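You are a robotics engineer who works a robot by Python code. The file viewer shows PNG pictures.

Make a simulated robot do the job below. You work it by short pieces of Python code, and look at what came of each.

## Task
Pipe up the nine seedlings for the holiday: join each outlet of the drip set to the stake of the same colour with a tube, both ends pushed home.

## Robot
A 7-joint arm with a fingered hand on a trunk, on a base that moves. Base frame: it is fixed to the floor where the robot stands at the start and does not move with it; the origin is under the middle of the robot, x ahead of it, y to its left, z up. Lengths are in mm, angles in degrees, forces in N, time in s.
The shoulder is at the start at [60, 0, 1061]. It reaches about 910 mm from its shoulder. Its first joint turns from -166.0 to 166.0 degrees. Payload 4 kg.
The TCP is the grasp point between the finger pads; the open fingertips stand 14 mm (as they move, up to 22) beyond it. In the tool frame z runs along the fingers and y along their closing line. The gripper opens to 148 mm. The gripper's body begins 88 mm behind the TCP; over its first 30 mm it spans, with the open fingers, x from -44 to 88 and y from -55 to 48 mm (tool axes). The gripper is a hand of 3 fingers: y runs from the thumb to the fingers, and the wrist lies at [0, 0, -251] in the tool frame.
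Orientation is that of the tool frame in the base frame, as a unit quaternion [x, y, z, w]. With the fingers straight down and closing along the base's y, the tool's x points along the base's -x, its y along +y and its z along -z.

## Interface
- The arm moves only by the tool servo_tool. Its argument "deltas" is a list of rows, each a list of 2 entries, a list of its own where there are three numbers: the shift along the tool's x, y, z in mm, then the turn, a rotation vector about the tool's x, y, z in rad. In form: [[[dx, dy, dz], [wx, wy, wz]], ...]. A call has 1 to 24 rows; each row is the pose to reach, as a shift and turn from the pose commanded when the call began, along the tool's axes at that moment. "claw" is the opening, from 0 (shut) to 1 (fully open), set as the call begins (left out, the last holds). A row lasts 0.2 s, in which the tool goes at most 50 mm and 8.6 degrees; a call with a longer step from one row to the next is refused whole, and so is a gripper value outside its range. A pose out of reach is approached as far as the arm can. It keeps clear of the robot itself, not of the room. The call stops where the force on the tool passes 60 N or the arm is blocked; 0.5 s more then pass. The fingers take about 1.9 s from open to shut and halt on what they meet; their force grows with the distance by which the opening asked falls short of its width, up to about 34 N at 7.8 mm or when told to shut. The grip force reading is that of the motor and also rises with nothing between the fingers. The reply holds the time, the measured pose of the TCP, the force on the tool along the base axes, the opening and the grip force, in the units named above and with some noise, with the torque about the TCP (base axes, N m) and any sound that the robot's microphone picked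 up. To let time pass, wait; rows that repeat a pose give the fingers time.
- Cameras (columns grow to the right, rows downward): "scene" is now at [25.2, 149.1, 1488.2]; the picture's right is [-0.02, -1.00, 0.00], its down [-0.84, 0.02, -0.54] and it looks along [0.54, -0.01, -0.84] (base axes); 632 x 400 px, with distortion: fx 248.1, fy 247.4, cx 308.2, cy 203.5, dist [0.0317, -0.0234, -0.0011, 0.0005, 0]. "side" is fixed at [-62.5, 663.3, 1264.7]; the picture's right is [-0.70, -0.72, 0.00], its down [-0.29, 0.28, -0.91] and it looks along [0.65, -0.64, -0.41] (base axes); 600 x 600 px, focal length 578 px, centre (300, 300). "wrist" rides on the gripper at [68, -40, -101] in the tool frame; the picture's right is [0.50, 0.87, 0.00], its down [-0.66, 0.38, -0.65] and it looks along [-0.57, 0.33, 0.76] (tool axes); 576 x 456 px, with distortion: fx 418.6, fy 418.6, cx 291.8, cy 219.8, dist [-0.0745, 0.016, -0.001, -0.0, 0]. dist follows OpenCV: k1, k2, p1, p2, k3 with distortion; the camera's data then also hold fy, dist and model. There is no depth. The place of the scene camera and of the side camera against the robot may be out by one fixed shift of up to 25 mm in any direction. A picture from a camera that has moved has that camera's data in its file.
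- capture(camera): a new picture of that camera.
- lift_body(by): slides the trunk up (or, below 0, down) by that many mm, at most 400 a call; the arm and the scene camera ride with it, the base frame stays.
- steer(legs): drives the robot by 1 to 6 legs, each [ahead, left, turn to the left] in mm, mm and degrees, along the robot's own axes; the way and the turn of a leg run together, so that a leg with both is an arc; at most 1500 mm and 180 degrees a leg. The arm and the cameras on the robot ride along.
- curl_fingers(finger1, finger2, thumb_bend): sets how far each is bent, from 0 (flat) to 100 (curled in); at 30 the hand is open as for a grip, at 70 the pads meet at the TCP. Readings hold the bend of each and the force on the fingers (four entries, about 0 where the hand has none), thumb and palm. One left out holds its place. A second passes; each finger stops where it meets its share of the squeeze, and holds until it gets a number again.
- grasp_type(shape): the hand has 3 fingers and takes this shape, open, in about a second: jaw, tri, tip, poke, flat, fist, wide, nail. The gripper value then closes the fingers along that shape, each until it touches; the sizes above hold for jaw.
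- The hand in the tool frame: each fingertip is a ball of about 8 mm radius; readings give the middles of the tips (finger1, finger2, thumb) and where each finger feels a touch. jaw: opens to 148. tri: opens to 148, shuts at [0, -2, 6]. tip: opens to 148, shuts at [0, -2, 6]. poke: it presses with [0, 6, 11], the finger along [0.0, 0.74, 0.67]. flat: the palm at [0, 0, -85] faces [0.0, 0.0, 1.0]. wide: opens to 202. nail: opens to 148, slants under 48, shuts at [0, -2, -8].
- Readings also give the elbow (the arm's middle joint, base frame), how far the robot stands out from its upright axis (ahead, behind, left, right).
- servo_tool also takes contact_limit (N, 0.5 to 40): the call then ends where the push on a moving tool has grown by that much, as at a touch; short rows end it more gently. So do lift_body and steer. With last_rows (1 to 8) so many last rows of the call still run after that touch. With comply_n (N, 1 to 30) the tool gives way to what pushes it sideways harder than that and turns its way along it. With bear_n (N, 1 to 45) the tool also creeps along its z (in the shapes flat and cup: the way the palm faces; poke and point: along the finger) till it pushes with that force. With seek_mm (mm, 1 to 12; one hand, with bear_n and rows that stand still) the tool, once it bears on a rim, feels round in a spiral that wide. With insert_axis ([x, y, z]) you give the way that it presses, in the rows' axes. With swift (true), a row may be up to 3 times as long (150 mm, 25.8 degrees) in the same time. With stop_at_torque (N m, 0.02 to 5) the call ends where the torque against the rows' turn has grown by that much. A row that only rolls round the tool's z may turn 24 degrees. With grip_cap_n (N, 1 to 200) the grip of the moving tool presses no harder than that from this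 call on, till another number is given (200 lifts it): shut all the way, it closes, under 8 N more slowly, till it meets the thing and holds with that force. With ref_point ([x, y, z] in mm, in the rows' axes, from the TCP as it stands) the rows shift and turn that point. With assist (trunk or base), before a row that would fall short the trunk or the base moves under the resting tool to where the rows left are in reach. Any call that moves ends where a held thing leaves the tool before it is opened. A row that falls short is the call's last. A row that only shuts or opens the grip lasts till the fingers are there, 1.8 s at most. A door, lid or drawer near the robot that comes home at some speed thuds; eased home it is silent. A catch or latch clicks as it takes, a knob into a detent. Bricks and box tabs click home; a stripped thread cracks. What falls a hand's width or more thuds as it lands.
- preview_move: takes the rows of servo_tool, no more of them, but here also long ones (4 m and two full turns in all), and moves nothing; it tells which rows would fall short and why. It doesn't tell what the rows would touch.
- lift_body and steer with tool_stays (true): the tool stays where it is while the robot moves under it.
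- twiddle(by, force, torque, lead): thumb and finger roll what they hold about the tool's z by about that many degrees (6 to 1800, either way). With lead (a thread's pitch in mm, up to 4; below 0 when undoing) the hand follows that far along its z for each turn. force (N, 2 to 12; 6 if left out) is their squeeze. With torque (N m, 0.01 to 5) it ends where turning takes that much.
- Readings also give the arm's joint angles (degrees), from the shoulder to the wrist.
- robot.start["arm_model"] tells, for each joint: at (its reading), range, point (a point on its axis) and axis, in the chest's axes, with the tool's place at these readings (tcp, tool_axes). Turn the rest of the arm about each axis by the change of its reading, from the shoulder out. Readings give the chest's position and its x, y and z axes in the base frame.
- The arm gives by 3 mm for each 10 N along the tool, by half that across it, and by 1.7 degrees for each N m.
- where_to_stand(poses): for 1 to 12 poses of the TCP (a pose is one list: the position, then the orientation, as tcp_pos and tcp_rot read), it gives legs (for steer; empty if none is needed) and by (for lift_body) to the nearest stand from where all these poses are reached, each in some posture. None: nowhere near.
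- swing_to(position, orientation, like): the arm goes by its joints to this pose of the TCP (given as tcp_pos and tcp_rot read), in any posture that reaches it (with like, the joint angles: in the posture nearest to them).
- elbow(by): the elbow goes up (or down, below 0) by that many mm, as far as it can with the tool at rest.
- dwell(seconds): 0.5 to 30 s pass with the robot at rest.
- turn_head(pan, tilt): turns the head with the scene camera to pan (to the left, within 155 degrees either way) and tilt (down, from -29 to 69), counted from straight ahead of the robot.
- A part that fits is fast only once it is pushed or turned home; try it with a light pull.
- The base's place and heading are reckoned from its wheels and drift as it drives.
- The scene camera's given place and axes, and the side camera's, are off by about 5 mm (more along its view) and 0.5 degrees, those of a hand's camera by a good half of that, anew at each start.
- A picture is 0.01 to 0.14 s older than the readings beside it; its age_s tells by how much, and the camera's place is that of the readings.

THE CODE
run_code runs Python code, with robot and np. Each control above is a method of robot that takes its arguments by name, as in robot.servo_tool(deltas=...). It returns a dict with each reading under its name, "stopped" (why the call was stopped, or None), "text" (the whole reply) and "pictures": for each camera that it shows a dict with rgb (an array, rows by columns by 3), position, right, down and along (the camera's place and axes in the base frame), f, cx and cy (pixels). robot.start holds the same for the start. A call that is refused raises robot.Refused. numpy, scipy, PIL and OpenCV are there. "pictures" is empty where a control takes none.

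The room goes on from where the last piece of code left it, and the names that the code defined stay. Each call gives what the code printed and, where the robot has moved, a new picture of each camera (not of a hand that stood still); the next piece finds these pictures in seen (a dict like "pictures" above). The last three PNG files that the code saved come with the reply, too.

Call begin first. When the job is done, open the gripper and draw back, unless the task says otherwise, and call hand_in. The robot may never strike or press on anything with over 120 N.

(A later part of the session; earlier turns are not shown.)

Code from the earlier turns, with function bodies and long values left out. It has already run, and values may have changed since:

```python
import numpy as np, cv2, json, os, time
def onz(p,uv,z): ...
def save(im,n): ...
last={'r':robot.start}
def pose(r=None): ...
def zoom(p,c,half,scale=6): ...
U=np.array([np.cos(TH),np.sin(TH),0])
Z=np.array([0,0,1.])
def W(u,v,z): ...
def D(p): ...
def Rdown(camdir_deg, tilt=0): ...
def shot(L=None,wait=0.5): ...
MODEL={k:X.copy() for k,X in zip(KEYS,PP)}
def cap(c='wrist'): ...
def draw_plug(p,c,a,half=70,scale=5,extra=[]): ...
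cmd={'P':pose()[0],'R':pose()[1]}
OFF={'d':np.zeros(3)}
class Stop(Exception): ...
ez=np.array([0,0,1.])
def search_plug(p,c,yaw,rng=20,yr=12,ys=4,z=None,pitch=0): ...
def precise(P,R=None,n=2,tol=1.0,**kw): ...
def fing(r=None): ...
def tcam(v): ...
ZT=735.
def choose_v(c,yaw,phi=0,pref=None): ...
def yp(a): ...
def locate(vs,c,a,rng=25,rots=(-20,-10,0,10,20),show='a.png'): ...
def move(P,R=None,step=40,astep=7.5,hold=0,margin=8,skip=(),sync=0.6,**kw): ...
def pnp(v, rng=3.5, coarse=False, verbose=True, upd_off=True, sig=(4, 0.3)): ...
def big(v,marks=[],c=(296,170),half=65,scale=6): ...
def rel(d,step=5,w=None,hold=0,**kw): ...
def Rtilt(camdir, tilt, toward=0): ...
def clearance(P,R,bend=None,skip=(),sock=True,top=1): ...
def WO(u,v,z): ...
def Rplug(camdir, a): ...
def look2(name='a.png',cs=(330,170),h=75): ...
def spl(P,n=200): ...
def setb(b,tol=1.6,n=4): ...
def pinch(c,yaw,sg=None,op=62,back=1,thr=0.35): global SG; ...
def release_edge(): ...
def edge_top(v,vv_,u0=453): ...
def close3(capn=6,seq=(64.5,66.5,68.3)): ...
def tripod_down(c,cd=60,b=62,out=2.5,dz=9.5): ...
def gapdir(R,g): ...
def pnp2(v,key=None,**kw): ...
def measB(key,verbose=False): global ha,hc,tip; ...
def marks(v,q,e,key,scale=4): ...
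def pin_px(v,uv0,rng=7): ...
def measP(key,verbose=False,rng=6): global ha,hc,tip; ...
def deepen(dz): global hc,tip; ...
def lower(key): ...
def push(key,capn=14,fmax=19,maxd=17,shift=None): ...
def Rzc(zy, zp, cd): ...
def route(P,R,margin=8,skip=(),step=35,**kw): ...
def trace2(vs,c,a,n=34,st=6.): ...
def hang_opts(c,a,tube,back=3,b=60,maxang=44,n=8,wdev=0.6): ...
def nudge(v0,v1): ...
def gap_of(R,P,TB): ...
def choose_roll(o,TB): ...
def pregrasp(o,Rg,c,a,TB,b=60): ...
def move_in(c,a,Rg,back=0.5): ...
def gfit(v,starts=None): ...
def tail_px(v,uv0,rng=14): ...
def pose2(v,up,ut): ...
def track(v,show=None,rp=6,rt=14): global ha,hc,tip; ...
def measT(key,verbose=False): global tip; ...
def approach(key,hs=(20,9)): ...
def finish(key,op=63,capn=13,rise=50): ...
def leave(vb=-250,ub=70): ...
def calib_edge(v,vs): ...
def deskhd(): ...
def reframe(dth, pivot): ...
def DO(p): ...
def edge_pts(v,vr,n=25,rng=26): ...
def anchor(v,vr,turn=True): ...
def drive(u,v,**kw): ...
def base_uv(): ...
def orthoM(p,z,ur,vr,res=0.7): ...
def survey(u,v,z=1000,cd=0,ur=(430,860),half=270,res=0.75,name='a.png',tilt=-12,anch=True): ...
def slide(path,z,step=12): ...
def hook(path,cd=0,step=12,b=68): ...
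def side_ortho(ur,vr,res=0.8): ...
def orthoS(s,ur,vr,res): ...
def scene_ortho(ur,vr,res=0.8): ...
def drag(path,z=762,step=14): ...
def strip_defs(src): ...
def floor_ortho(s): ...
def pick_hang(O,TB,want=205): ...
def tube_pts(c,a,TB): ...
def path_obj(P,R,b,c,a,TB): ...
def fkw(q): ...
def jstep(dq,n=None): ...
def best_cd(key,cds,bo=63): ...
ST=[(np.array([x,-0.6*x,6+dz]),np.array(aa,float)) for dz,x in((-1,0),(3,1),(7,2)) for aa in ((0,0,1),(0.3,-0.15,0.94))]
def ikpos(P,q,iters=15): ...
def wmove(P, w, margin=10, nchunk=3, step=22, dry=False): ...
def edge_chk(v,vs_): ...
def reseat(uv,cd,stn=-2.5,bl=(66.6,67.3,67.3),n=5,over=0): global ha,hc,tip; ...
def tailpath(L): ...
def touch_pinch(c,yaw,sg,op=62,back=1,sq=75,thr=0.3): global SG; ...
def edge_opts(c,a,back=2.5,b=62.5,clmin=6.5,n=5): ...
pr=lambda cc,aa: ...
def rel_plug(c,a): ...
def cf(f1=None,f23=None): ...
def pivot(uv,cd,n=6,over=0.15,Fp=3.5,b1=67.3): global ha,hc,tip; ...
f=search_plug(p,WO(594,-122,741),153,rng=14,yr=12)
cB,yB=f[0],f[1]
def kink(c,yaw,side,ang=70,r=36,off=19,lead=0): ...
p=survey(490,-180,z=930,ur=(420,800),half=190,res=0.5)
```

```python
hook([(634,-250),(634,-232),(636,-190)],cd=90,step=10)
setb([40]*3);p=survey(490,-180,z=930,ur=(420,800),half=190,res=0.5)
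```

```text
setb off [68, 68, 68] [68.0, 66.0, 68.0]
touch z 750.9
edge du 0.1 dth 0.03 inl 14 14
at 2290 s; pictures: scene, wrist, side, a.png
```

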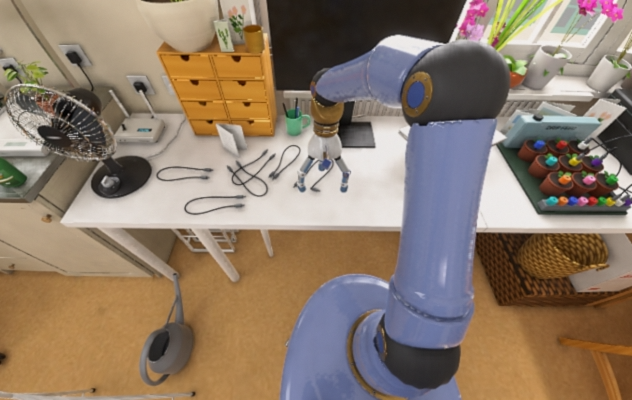

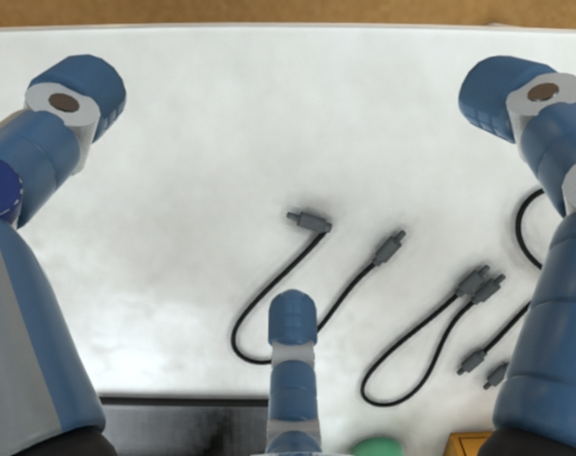

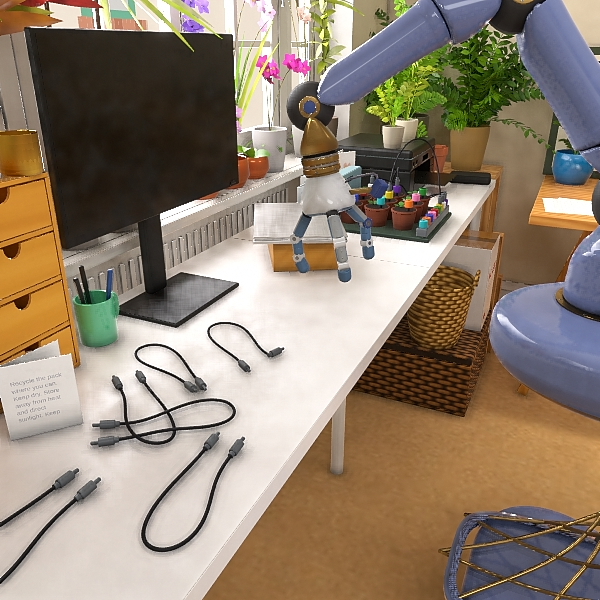

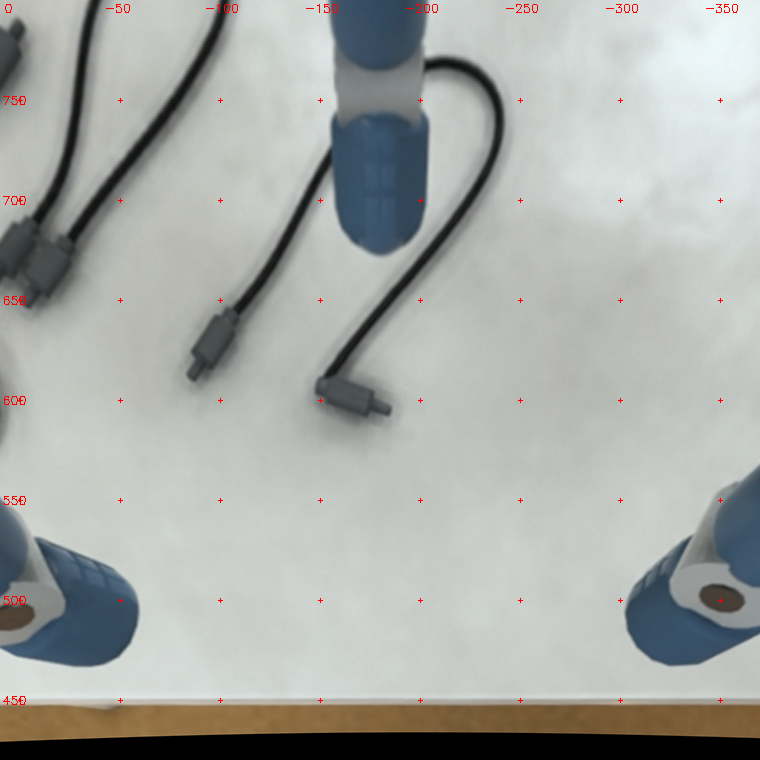

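```python
f=search_plug(p,WO(602,-165,741),250,rng=14,yr=12);print(DO(f[0]),f[1:])
cA,yA=f[0],f[1]
for o in choose_v(cA,yA):
    if o[0]==2: print(o)
```

```text
[ 600.   -165.04  741.  ] (np.float64(250.45294656992996), np.float64(0.0), np.float64(0.5830294489860535))
(2, 1, 16, 11, (185.2, 'monbase', 'f1_0'), array([-10.,  55.,   6.,  83.,  -7.,  43., -52.]), np.float64(0.0))
(2, -1, 170, -169, (171.5, 'monbase', 'cam'), array([-26.,  57., -16.,  80.,  19.,  45., 112.]), np.float64(0.0))
at 2290 s; pictures: none, as the robot has not moved
```

```python
c_,y_,R_=pinch(cA,yA,sg=1,op=63.5,back=0)
drag(tailpath([(590,-155,250),(520,-190,250)]),z=760)
fing();save(side_ortho((400,850),(-400,50),0.7),'b.png')
```

```text
plug [ 631.32 -151.35  741.  ] [250.57   0.     0.46] shift [0.79 0.33 0.  ]
touch dz -0.8
  bend [67.0, 67.0, 100.0] tips [[12.4, 7.1, 5.9], [-12.9, 5.9, 5.4], [-0.2, 27.8, -39.1]] touch [[6.0, 5.7, 7.4], [-6.0, 5.9, 5.6], None] ff [2.2, 2.2, 0.1, 0.0, 0.0, 0.1] F [0.6, -0.1, 0.1] gf 2.2
  bend [67.0, 67.0, 100.0] tips [[12.4, 7.1, 5.9], [-12.9, 5.9, 5.4], [-0.2, 27.8, -39.1]] touch [[5.2, 5.7, 7.4], [-6.6, 6.2, 5.9], None] ff [1.9, 2.1, 0.0, 0.0, 0.0, 0.1] F [0.0, -0.3, -0.2] gf 1.8
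at 2314 s; pictures: scene, wrist, side, a.png, b.png
```

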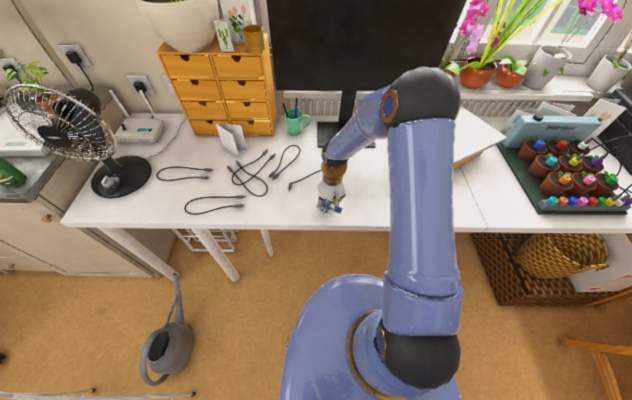

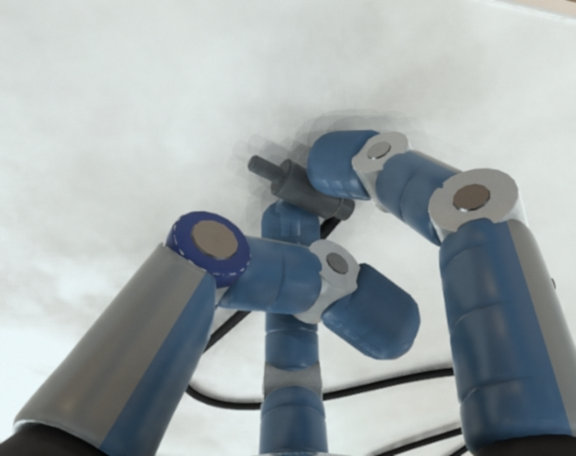

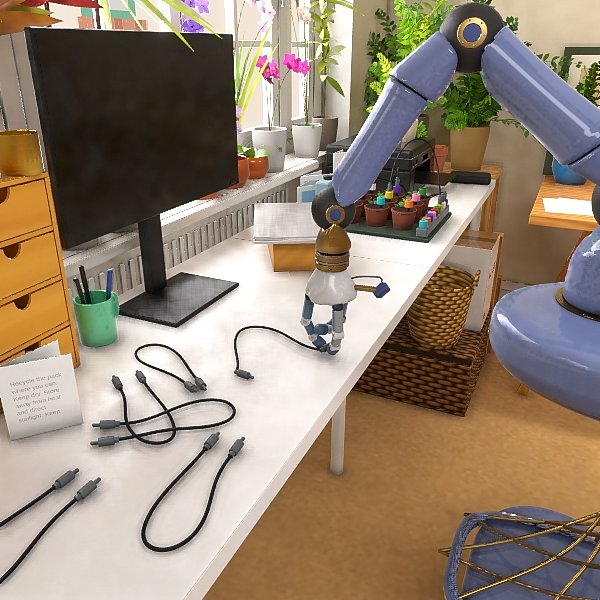

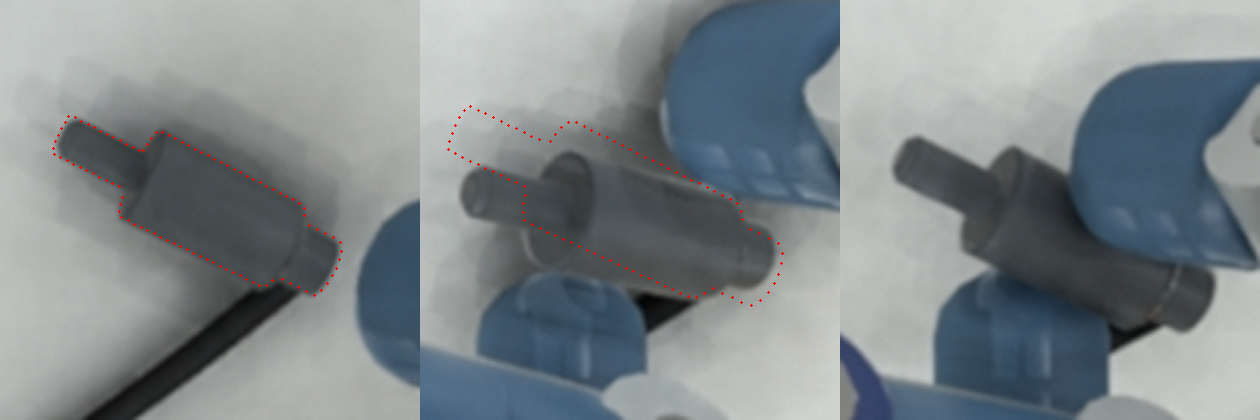

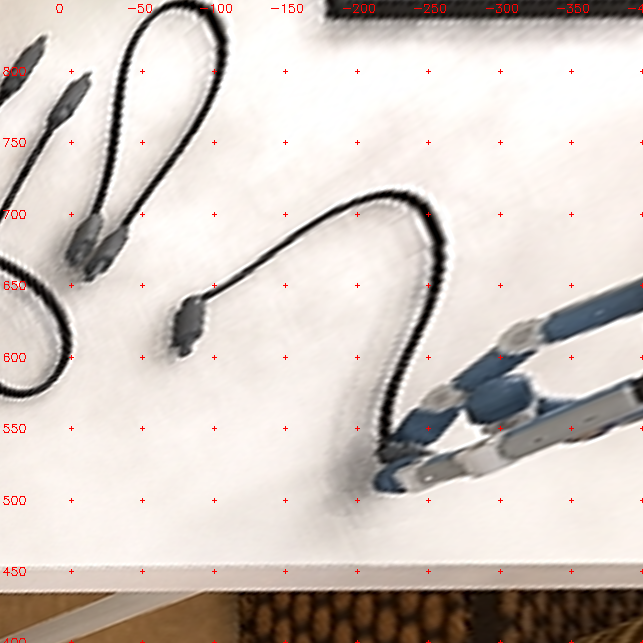

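```python
drag(tailpath([(470,-185,256),(424,-178,262)]),z=757)
fing();im1=side_ortho((380,750),(-350,0),0.7)
release_edge()
move(WO(400,-178,850),Rtilt(0,-10));v1=shot();anchor(v1,(-300,-50),turn=False)
save(np.hstack([im1,side_ortho((380,750),(-350,0),0.7)]),'b.png')
```

```text
bend [67.0, 67.0, 100.0] tips [[12.4, 7.1, 5.9], [-12.9, 5.9, 5.4], [-0.2, 27.8, -39.1]] touch [[6.2, 5.7, 6.8], [-6.2, 5.7, 6.6], None] ff [2.0, 2.0, 0.1, 0.0, 0.1, 0.0] F [-0.1, 0.4, -0.2] gf 2.7
setb off [52, 52, 52] [52.0, 52.0, 54.0]
edge du -0.6 dth 0.08 inl 11 12
at 2332 s; pictures: scene, wrist, side, b.png
```

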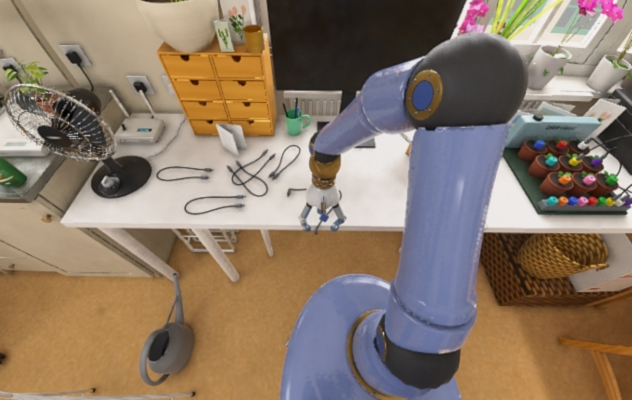

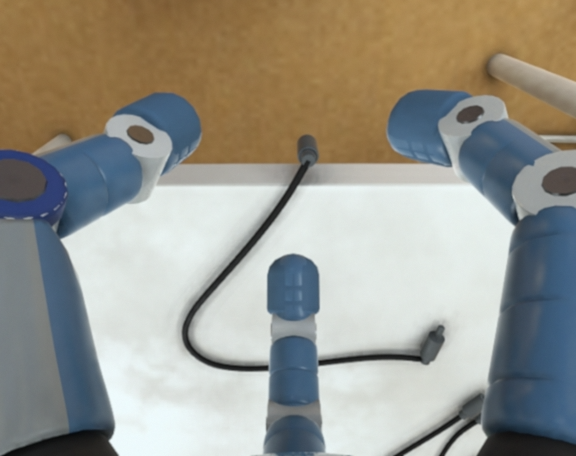

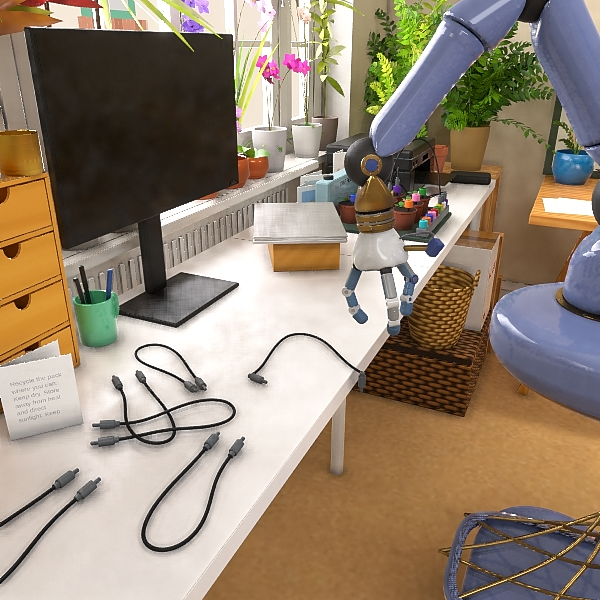

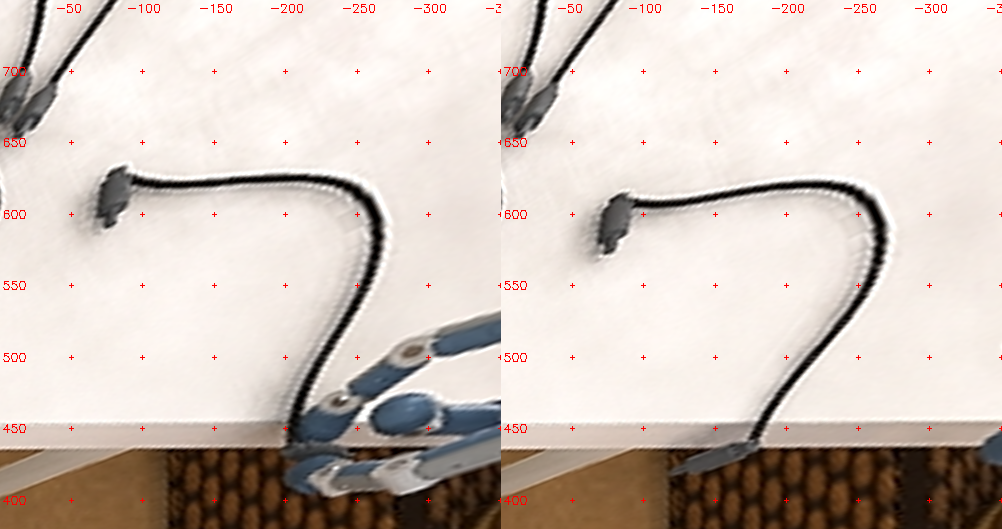

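```python
c0=onz(v1,(307,148),718);print(DO(c0))
uu,vv=DO(c0)[:2]
move(WO(uu-25,vv+25,790),Rtilt(30,-5));va=shot()
move(WO(uu-20,vv-15,785),Rtilt(-10,0));vb=shot()
c,a,s=locate([v1,va,vb],c0,-Z,rng=20,rots=(-10,0,10));print(DO(c),a)
anchor(vb,(vv-90,vv+90),turn=False);print(DO(c))
save(orthoM(vb,ZT+2,(400,560),(vv-100,vv+100),res=0.3),'b.png')
```

```text
[ 433.67 -168.6   718.  ]
locate [0.87, 0.77, 0.72] [array([ 0.7, -0.5]), array([-1.5, -0.1]), array([0.4, 0.1])] -> [ 463.99 -155.02  720.33] [ -4.6 -88.7] 0.63
[ 434.02 -168.39  720.33] [ 0.02  0.01 -1.  ]
edge du -0.5 dth 0.26 inl 9 11
[ 434.55 -168.39  720.33]
at 2336 s; pictures: scene, wrist, side, a.png, b.png
```

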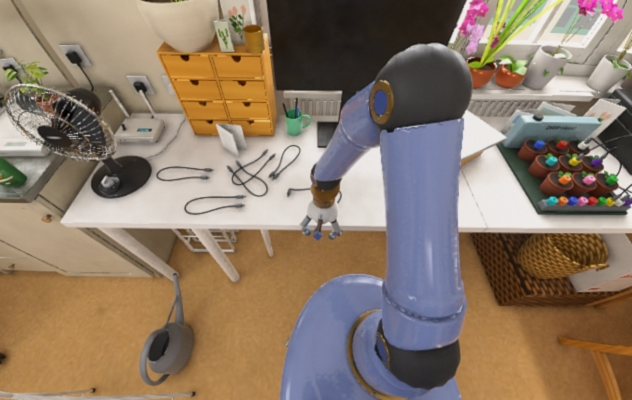

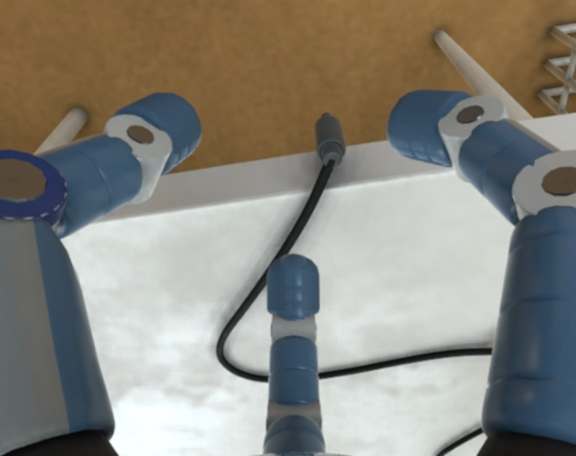

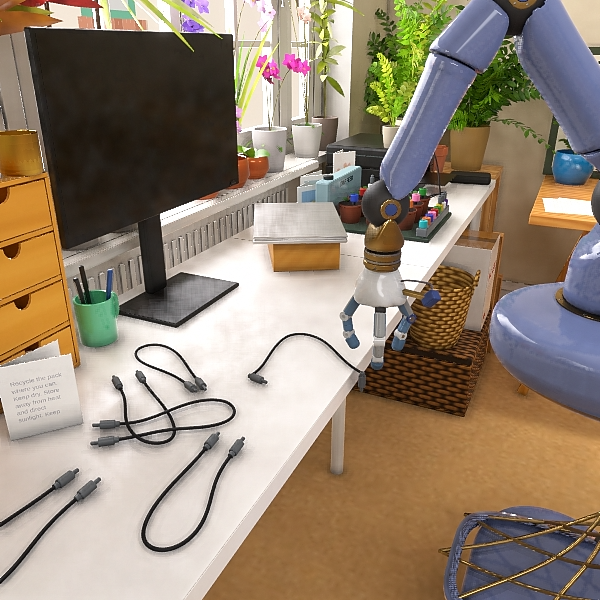

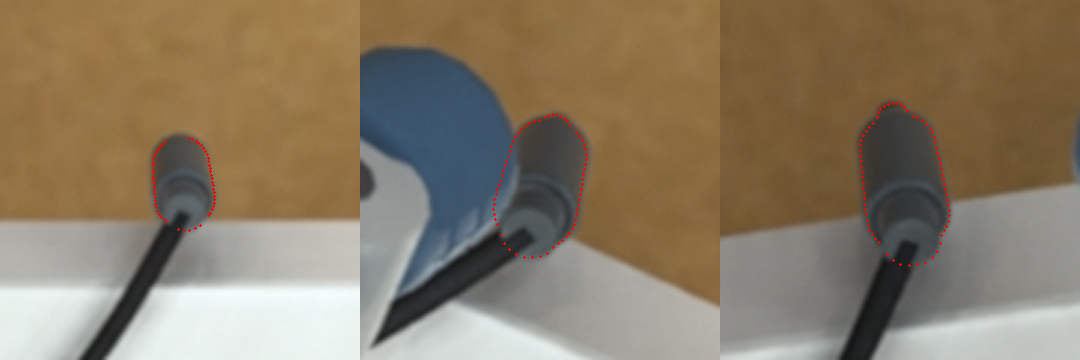

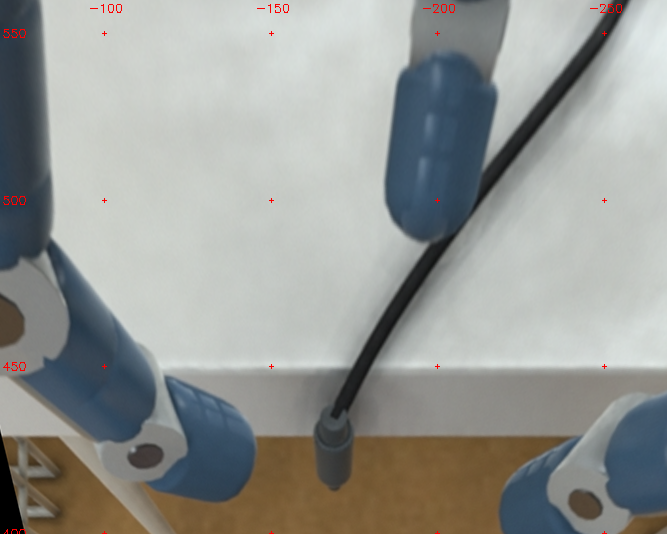

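```python
for cd in (50,55,60):
  for b in (62,63.5,65):
    for out in (2.5,4,5.5):
        R=Rdown(cd);P=c+Z*9.5-U*out
        print(cd,b,out,clearance(P,R,[b]*3)[0],end=' | ')
    print()
```

```text
50 62 2.5 -7.4 | 50 62 4 -5.9 | 50 62 5.5 -4.4 | 
50 63.5 2.5 -5.9 | 50 63.5 4 -4.4 | 50 63.5 5.5 -3.2 | 
50 65 2.5 -4.4 | 50 65 4 -3.3 | 50 65 5.5 -2.1 | 
55 62 2.5 -5.5 | 55 62 4 -4.0 | 55 62 5.5 -2.7 | 
55 63.5 2.5 -4.2 | 55 63.5 4 -2.9 | 55 63.5 5.5 -1.7 | 
55 65 2.5 -3.1 | 55 65 4 -1.9 | 55 65 5.5 -0.6 | 
60 62 2.5 -3.5 | 60 62 4 -2.2 | 60 62 5.5 -0.9 | 
60 63.5 2.5 -2.5 | 60 63.5 4 -1.3 | 60 63.5 5.5 0.1 | 
60 65 2.5 -1.6 | 60 65 4 -0.3 | 60 65 5.5 1.0 | 
at 2336 s; pictures: none, as the robot has not moved
```

```python
def tripod_dn(c,cd=60,b=64.5,out=3,tilt=10,dz=3.5):
    R=Rtilt(cd,tilt);P=c+Z*dz-U*out-R.apply(6*ez);setb([b,b,b]);print('clear',clearance(P,R))
    precise(P-R.apply(30*ez),R,skip=['desk']);r=move(P,R,step=3,contact_limit=2,margin=None)
    v=shot();im=draw_plug(v,c,-Z,60,4);print(r['stopped'],D(pose()[0]-P))
    if r['stopped']: save(im,'a.png');raise Stop('touch')
    close3(seq=[x for x in (64.5,66.5,68.3) if x>b+0.5]);v=cap();save(np.hstack([im,big(v,half=60,scale=4)]),'a.png');return v
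for t in (6,10,14):
    R=Rtilt(60,t);print(t,clearance(c+Z*3.5-U*3-R.apply(6*ez),R,[64.5]*3),yp(R.apply(ez)))
move(WO(425,-168,790),Rtilt(60,10))
v=tripod_dn(c)
hc,ha,s=gfit(v,ST)
```

```text
6 (0.1, 'desk', 'f1_2') [  0. -84.]
10 (0.9, 'desk', 'f1_2') [  0. -80.]
14 (1.9, 'desk', 'f2_2') [  0. -76.]
clear (-0.2, 'desk', 'f1_2')
None [0.41 0.42 1.36]
  bend [68.0, 66.0, 67.0] tips [[9.4, 5.3, 5.7], [-12.9, 6.4, 7.4], [0.2, -11.1, 5.9]] touch [[5.1, 3.0, 7.6], [-8.8, 4.8, 5.1], [-0.8, -4.6, 5.0]] ff [3.3, 5.1, 0.0, 0.0, 3.7, 0.0] F [-0.1, 0.6, 1.1] gf 4.4
hc [-1.71  1.28  9.77] ha [0.14 0.11 0.98] tilt 11 s 0.35 stations [-1.9 -3.4 -4.9] d [12.3 12.1 12.2]
at 2349 s; pictures: scene, wrist, side, a.png
```

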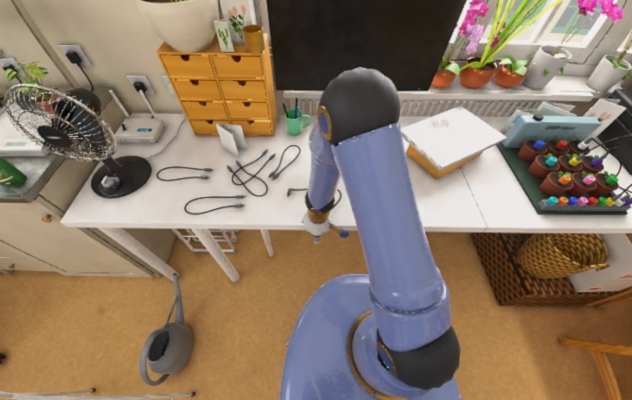

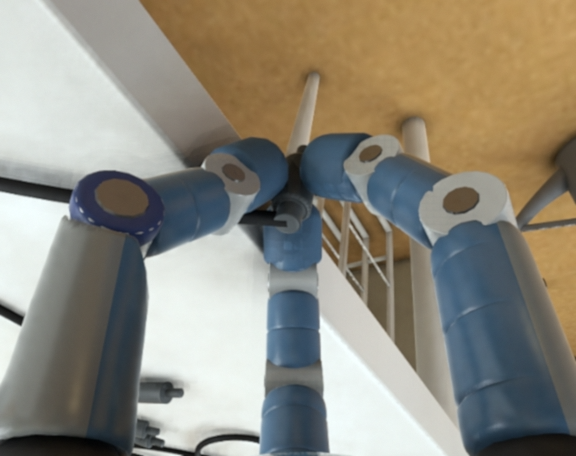

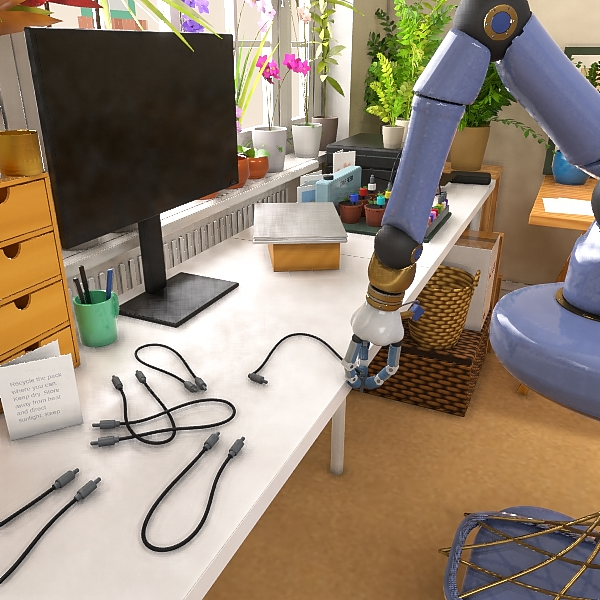

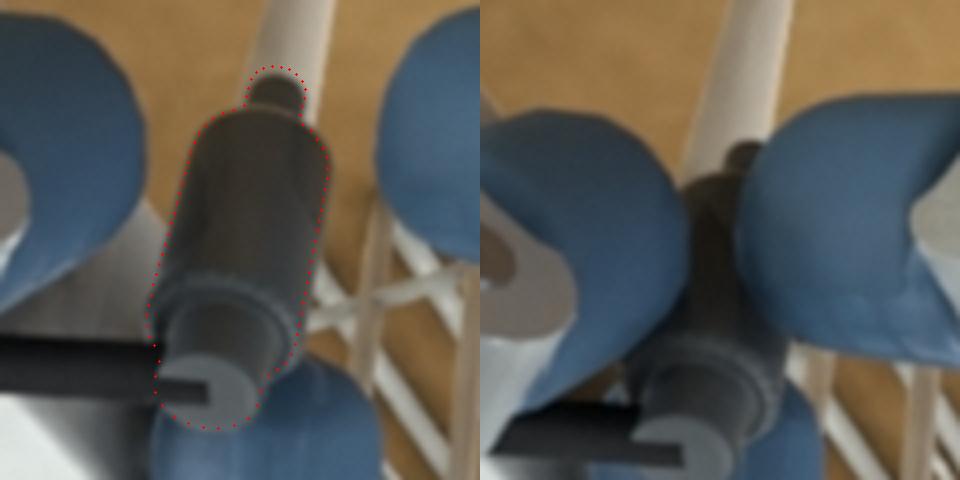

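```python
rel(Z*40-U*5,step=8)
move(WO(430,-168,900),Rdown(30),step=25);move(WO(400,-200,1135),Rdown(0),step=25);fing()
v=shot();hc,ha,s=gfit(v,[(hc,ha)]);save(draw_plug(tcam(v),hc,ha,60,4),'a.png')
```

```text
bend [68.0, 66.0, 68.0] tips [[9.4, 5.3, 5.7], [-11.8, 7.3, 7.4], [0.2, -11.1, 5.9]] touch [[5.1, 2.8, 5.3], [-6.9, 4.0, 5.9], [-1.6, -4.8, 5.2]] ff [5.1, 6.2, 0.0, 0.0, 4.9, 0.0] F [1.1, 0.0, 0.8] gf 4.8
hc [-1.31  0.85  9.18] ha [0.1  0.07 0.99] tilt 7 s 0.49 stations [-2.1 -2.4 -3.9] d [11.9 12.2 11.9]
at 2356 s; pictures: scene, wrist, side, a.png
```

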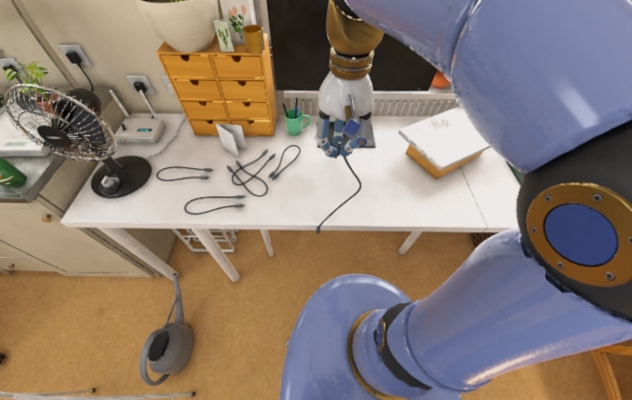

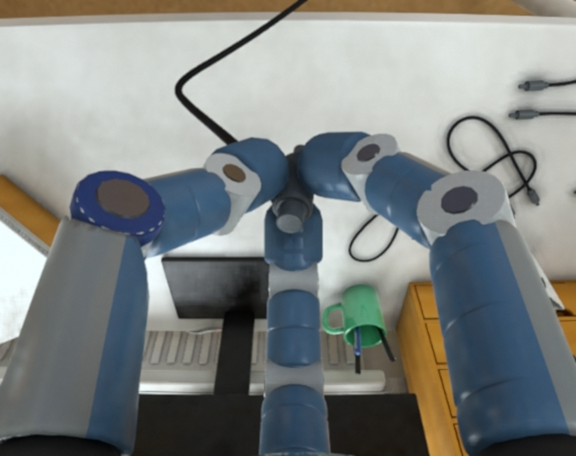

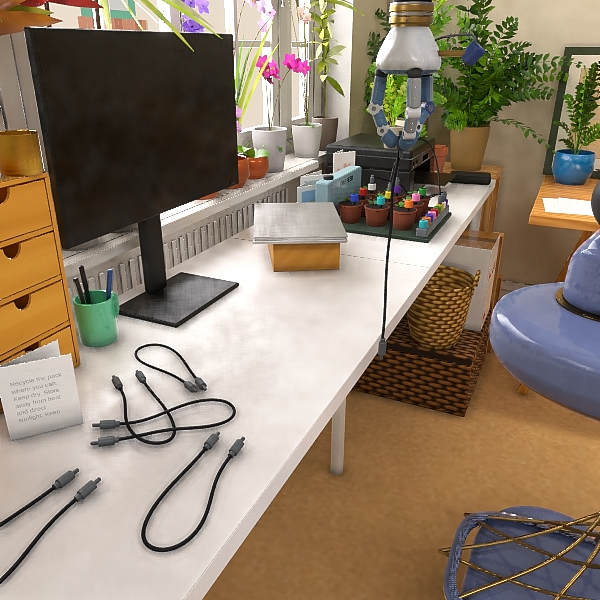

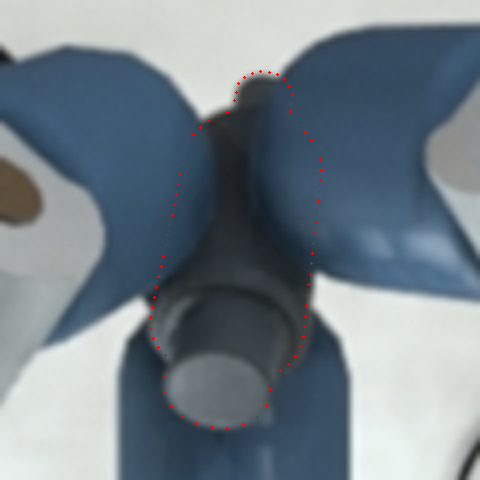

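```python
move(WO(360,-250,1135),Rdown(-30),step=25)
drive(0,-949);fing();print(base_uv(),DO(pose()[0]))
OFF['d']=W(15,9,0)
move(WO(390,-1080,1010),Rdown(-90),step=25);v=shot(wait=1);q,n=pnp(v,coarse=True);print(D(OFF['d']))
look2('b.png')
```

```text
base [  38.13 -931.77] 19.2 None
  bend [68.0, 66.0, 68.0] tips [[9.4, 5.3, 5.7], [-11.8, 7.3, 7.4], [0.2, -11.1, 5.9]] touch [[5.6, 3.2, 5.5], [-7.7, 3.4, 5.7], [-0.8, -5.5, 5.2]] ff [4.3, 5.1, 0.1, 0.0, 3.8, 0.0] F [-1.6, -0.2, 0.0] gf 4.3
[  11.62 -944.2 ] [ 356.52 -887.48 1135.3 ]
coarse [21. 19.  0.] 3.1
pnp n 3 inl 3 med 0.07 dx [-3.24 -0.72 -0.06] [-0.12  0.09  0.68]
[23.   19.96  0.  ]
at 2371 s; pictures: scene, wrist, side, b.png
```

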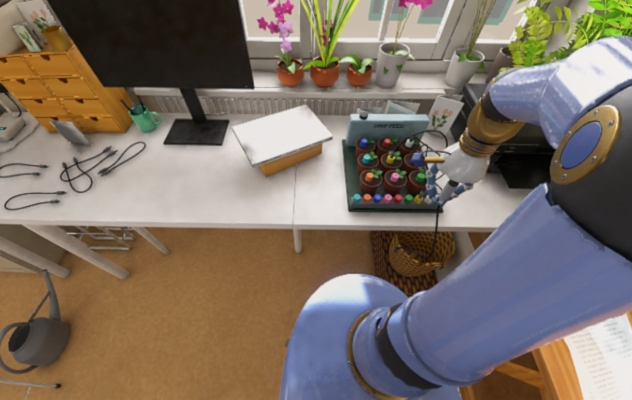

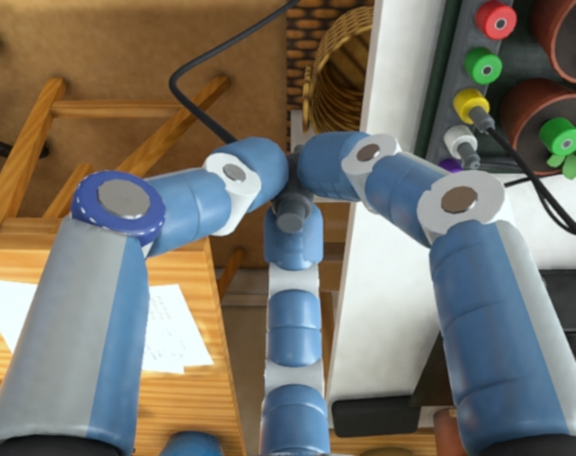

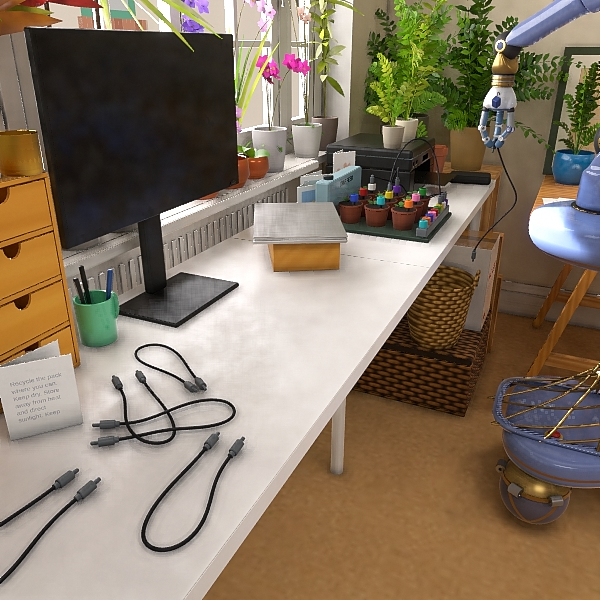

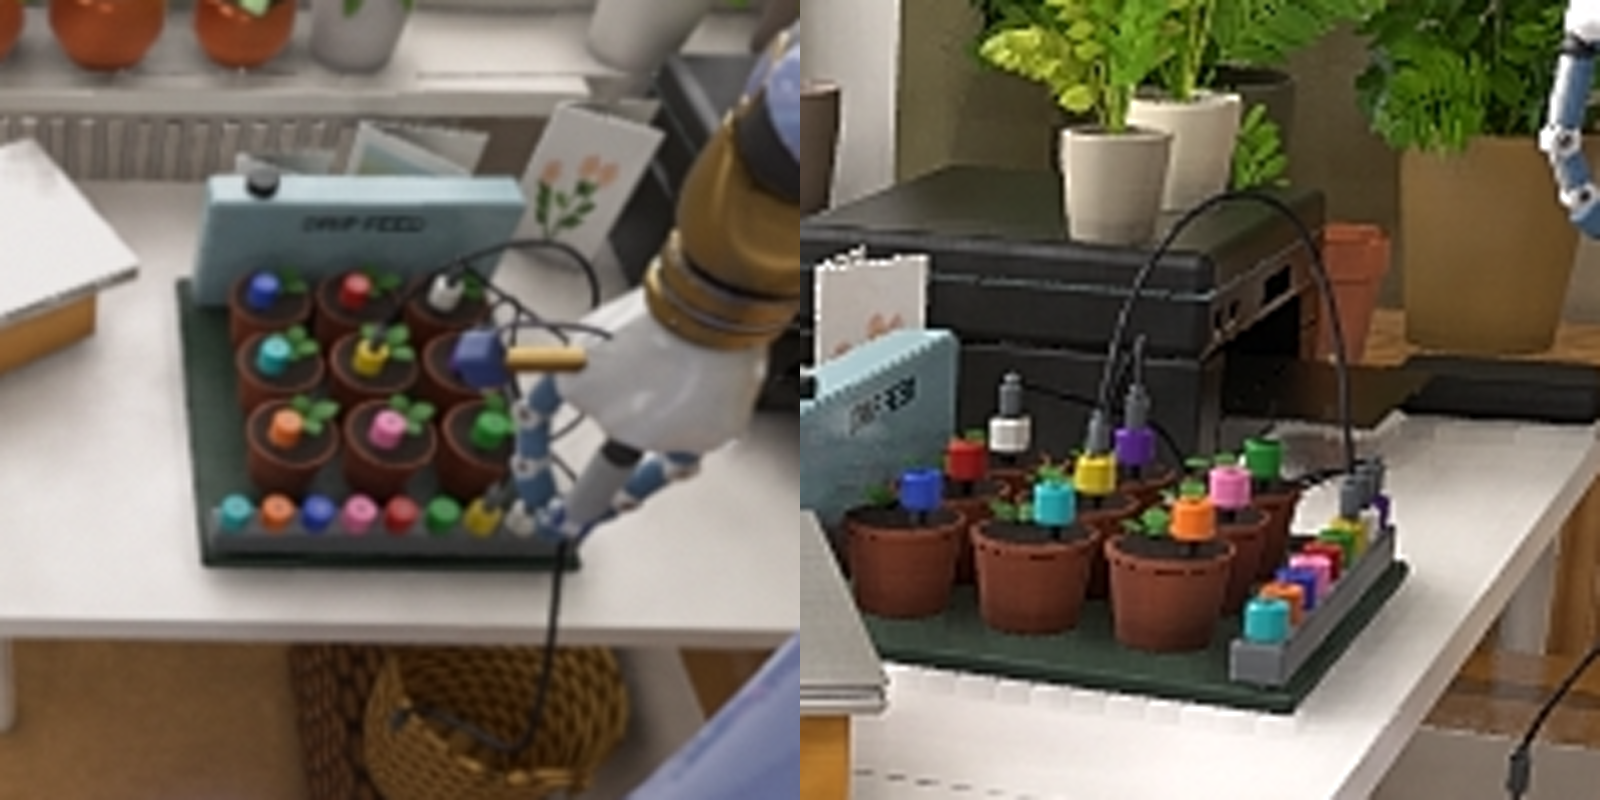

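```python
key='o_green'
route(WO(430,-1100,905),Rdown(-120),step=25);route(WO(505,-1100,875),Rdown(-120),step=20)
v=shot(wait=1);q,n=pnp(v);print(D(OFF['d']))
hc,ha,s=gfit(v,[(hc,ha)]);tip=hc+21.5*ha;track(v,show='a.png')
best_cd(key,range(-200,-80,12))
```

```text
pnp n 3 inl 3 med 0.03 dx [-1.9   1.75  0.43] [-0.06  0.06  0.59]
[23.78 19.36  0.  ]
hc [-1.6   1.41  9.96] ha [0.09 0.06 0.99] tilt 6 s 0.47 stations [-2.1 -3.1 -5.6] d [12.3 11.6 11.8]
track 0.46 0.78 hc [-1.49  1.19  9.49] ha [0.09 0.06 0.99] d [12.2 11.9 11.6] st [-1.7 -2.6 -5. ]
-200 [(-4.0, 'o_yellow', 'f0_1'), (3.9, 'pots', 'f2_2')] (-6.7, 'o_yellow', 'f0_2') [ 18.  15.  48. 105.] 0.0
-188 [(0.5, 'o_yellow', 'f0_1'), (6.0, 'pots', 'f2_2')] (-0.5, 'o_yellow', 'f0_1') [19. 11. 49. 96.] 0.0
-176 [(5.7, 'pots', 'f0_2'), (5.9, 'o_yellow', 'f0_1')] (1.7, 'pots', 'f0_2') [20.  8. 50. 87.] 0.0
-164 [(2.7, 'pots', 'f0_2'), (3.9, 's_green', 'f0_0')] (-2.2, 'pots', 'f0_2') [21.  5. 51. 78.] 0.0
-152 [(0.5, 'pots', 'f0_2'), (2.6, 's_green', 'f0_0')] (-4.6, 'pots', 'f0_2') [21.  3. 51. 68.] 0.0
-140 [(-0.8, 'pots', 'f0_2'), (5.9, 's_green', 'f0_0')] (-5.7, 'pots', 'f0_2') [21. -0. 51. 59.] 0.0
-128 [(-1.4, 'pots', 'f0_2'), (6.8, 'o_yellow', 'f1_1')] (-6.6, 'pots', 'f0_2') [21. -2. 51. 49.] 0.0
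-116 [(-1.3, 'pots', 'f0_2'), (3.5, 'o_yellow', 'f1_1')] (-6.4, 'pots', 'f0_2') [21. -5. 51. 39.] 0.0
-104 [(-0.3, 'pots', 'f0_2'), (1.4, 'o_yellow', 'f1_1')] (-5.3, 'pots', 'f0_2') [22. -7. 50. 30.] 0.0
-92 [(1.0, 'o_yellow', 'f1_1'), (1.4, 'pots', 'f0_2')] (-4.7, 'o_yellow', 'f1_2') [22. -9. 49. 20.] 0.0
at 2378 s; pictures: scene, wrist, side, a.png
```

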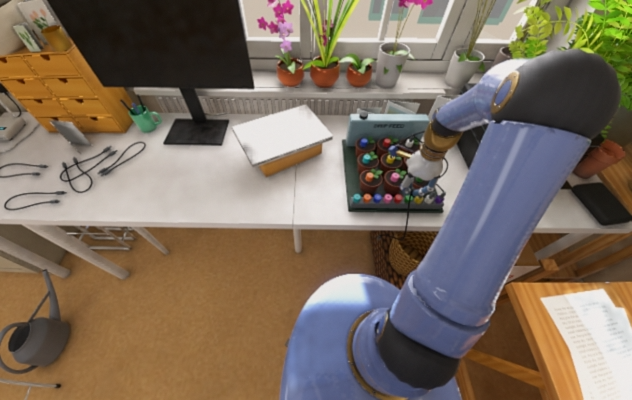

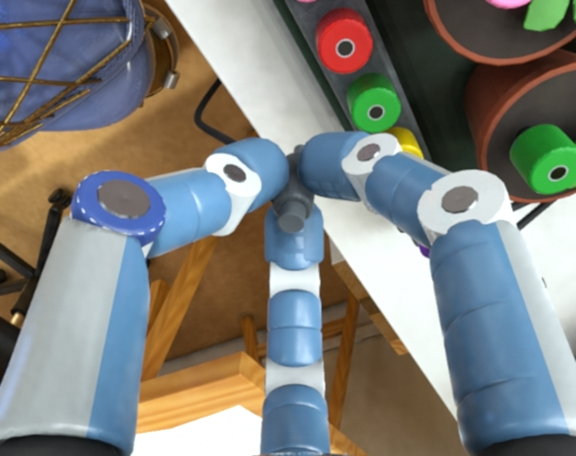

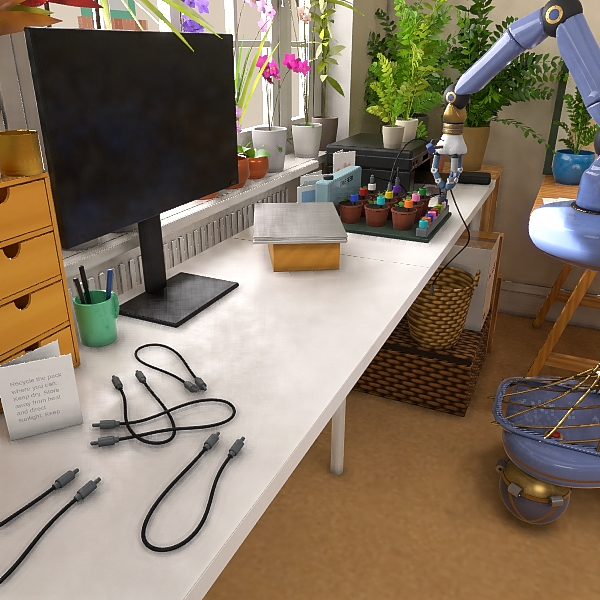

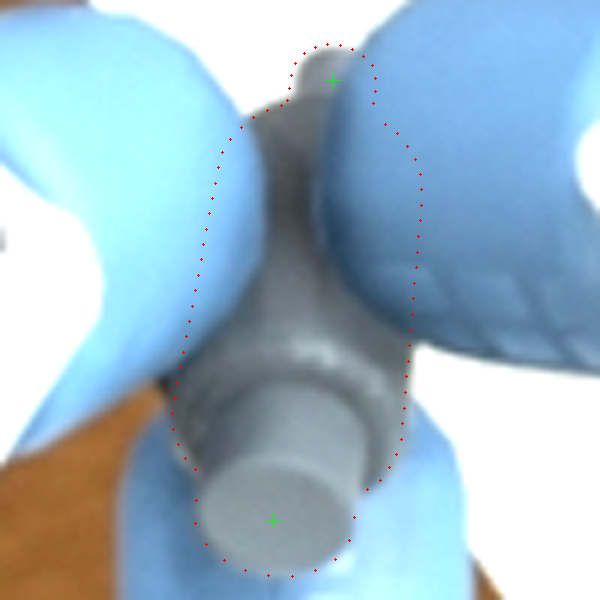

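```python
Rr=Rplug(-178,ha)
route(WO(515,-1105,870),Rr,step=20)
route(MODEL[key]+OFF['d']+Z*45-Rr.apply(tip),Rr,step=15,margin=4);print(last['r']['contact_force'])
d=approach(key)
```

```text
[0.1, -0.3, 0.4]
track 0.4 0.69 hc [-1.53  1.18 10.05] ha [0.07 0.07 1.  ] d [12.2 11.9 11.5] st [-2.5 -3.  -5.7]
  pin-hole [-2.34 -0.23 43.71] tilt [-1.2  0.3] n 5 True F [0.07, -0.11, -0.47]
clear at home (6.3, 'pots', 'f0_2')
track 0.42 0.74 hc [-1.58  1.07  9.9 ] ha [0.06 0.07 1.  ] d [12.3 11.9 11.4] st [-2.4 -2.7 -5.6]
  pin-hole [-0.56  0.23 19.8 ] tilt [-0.8 -0.1] n 5 True F [-0.26, -0.14, -0.17]
track 0.38 0.75 hc [-1.56  1.05 10.06] ha [0.07 0.06 1.  ] d [12.3 11.9 11.4] st [-2.5 -3.  -5.7]
  pin-hole [ 0.5  -0.31  9.43] tilt [0.6 0.2] n 5 True F [-0.37, -0.34, -0.31]
depth -4.3 None [-0.46, -0.31, 1.33]
  bend [69.0, 66.0, 68.0] tips [[9.7, 5.3, 6.5], [-11.8, 7.3, 7.4], [0.7, -10.4, 4.9]] touch [[5.3, 3.2, 5.7], [-7.5, 4.0, 6.4], [-1.7, -5.2, 4.8]] ff [4.0, 5.5, 0.1, 0.0, 3.6, 0.0] F [-0.4, 0.3, 2.1] gf 4.2
at 2389 s; pictures: scene, wrist, side, a.png
```

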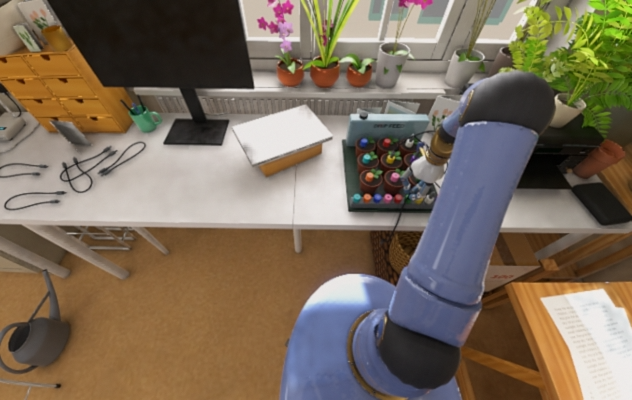

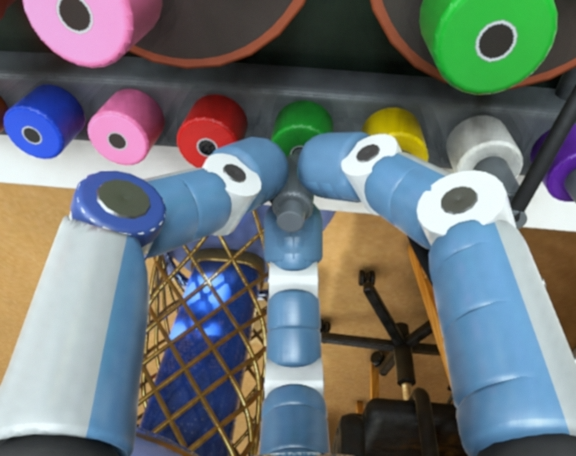

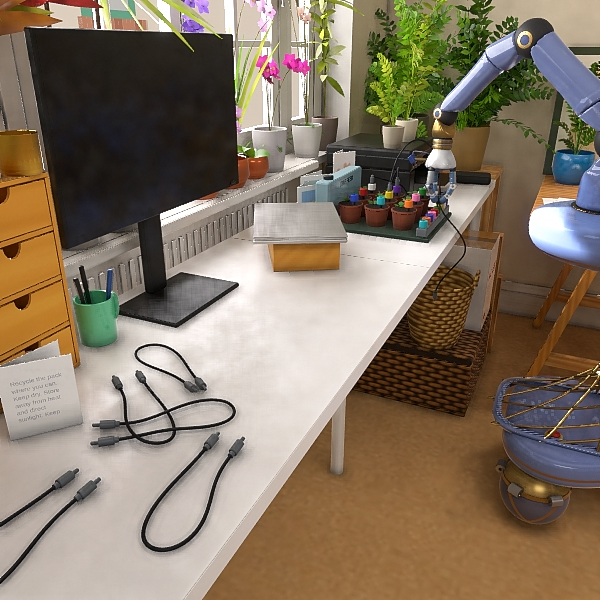

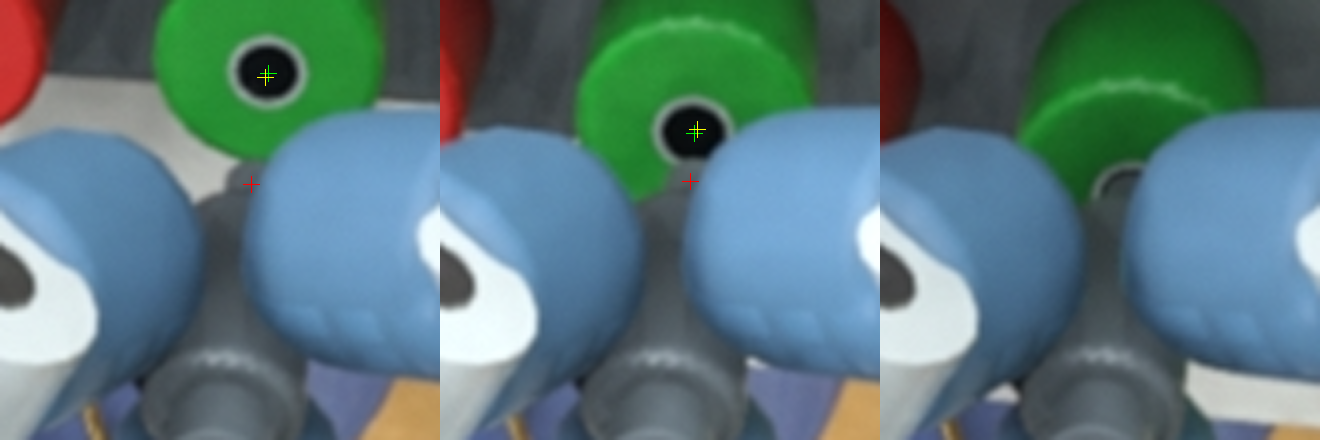

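```python
ok=finish(key,op=63.5);print(ok,last['r']['contact_force'])
```

```text
2.0 dz 1.9 F [-0.2 -0.2  2.8] [11.3, 12.3] 10.5 [69.0, 67.0, 68.0]  
3.5 dz 2.8 F [-0.8  0.5  4. ] [11.8, 13.0] 11.6 [69.0, 67.0, 68.0]  
5.0 dz 2.8 F [0.7 0.1 3.3] [12.2, 12.4] 11.9 [69.0, 67.0, 68.0]  
6.5 dz 3.9 F [0.3 0.1 4.6] [12.4, 12.8] 11.9 [69.0, 67.0, 68.0]  
8.0 dz 3.7 F [-0.1 -0.   6.8] [12.5, 13.4] 12.1 [69.0, 67.0, 68.0]  
9.5 dz 5.1 F [ 0.2 -0.5  9. ] [12.7, 13.7] 12.5 [70.0, 67.0, 68.0]  
11.0 dz 8.2 F [-1.  -0.1  8.3] [13.0, 14.2] 12.7 [70.0, 67.0, 68.0]  
  >> ['heard: snap']
12.5 dz 6.8 F [0.4 0.1 7.5] [13.0, 14.2] 12.7 [70.0, 67.0, 68.0] SNAP 
14.0 dz 10.1 F [0.  0.3 9.1] [12.9, 14.3] 13.0 [70.0, 67.0, 68.0] SNAP 
15.5 dz 10.5 F [ 0.   0.3 12.2] [13.3, 15.2] 13.7 [70.0, 67.0, 68.0] SNAP 
17.0 dz 11.9 F [-0.2  0.7 15.2] [13.7, 16.2] 14.3 [70.0, 67.0, 68.0] SNAP 
F [1.97, 2.07, 1.31]
rise None
True [-0.2, 0.0, -0.7]
at 2406 s; pictures: scene, wrist, side, a.png
```

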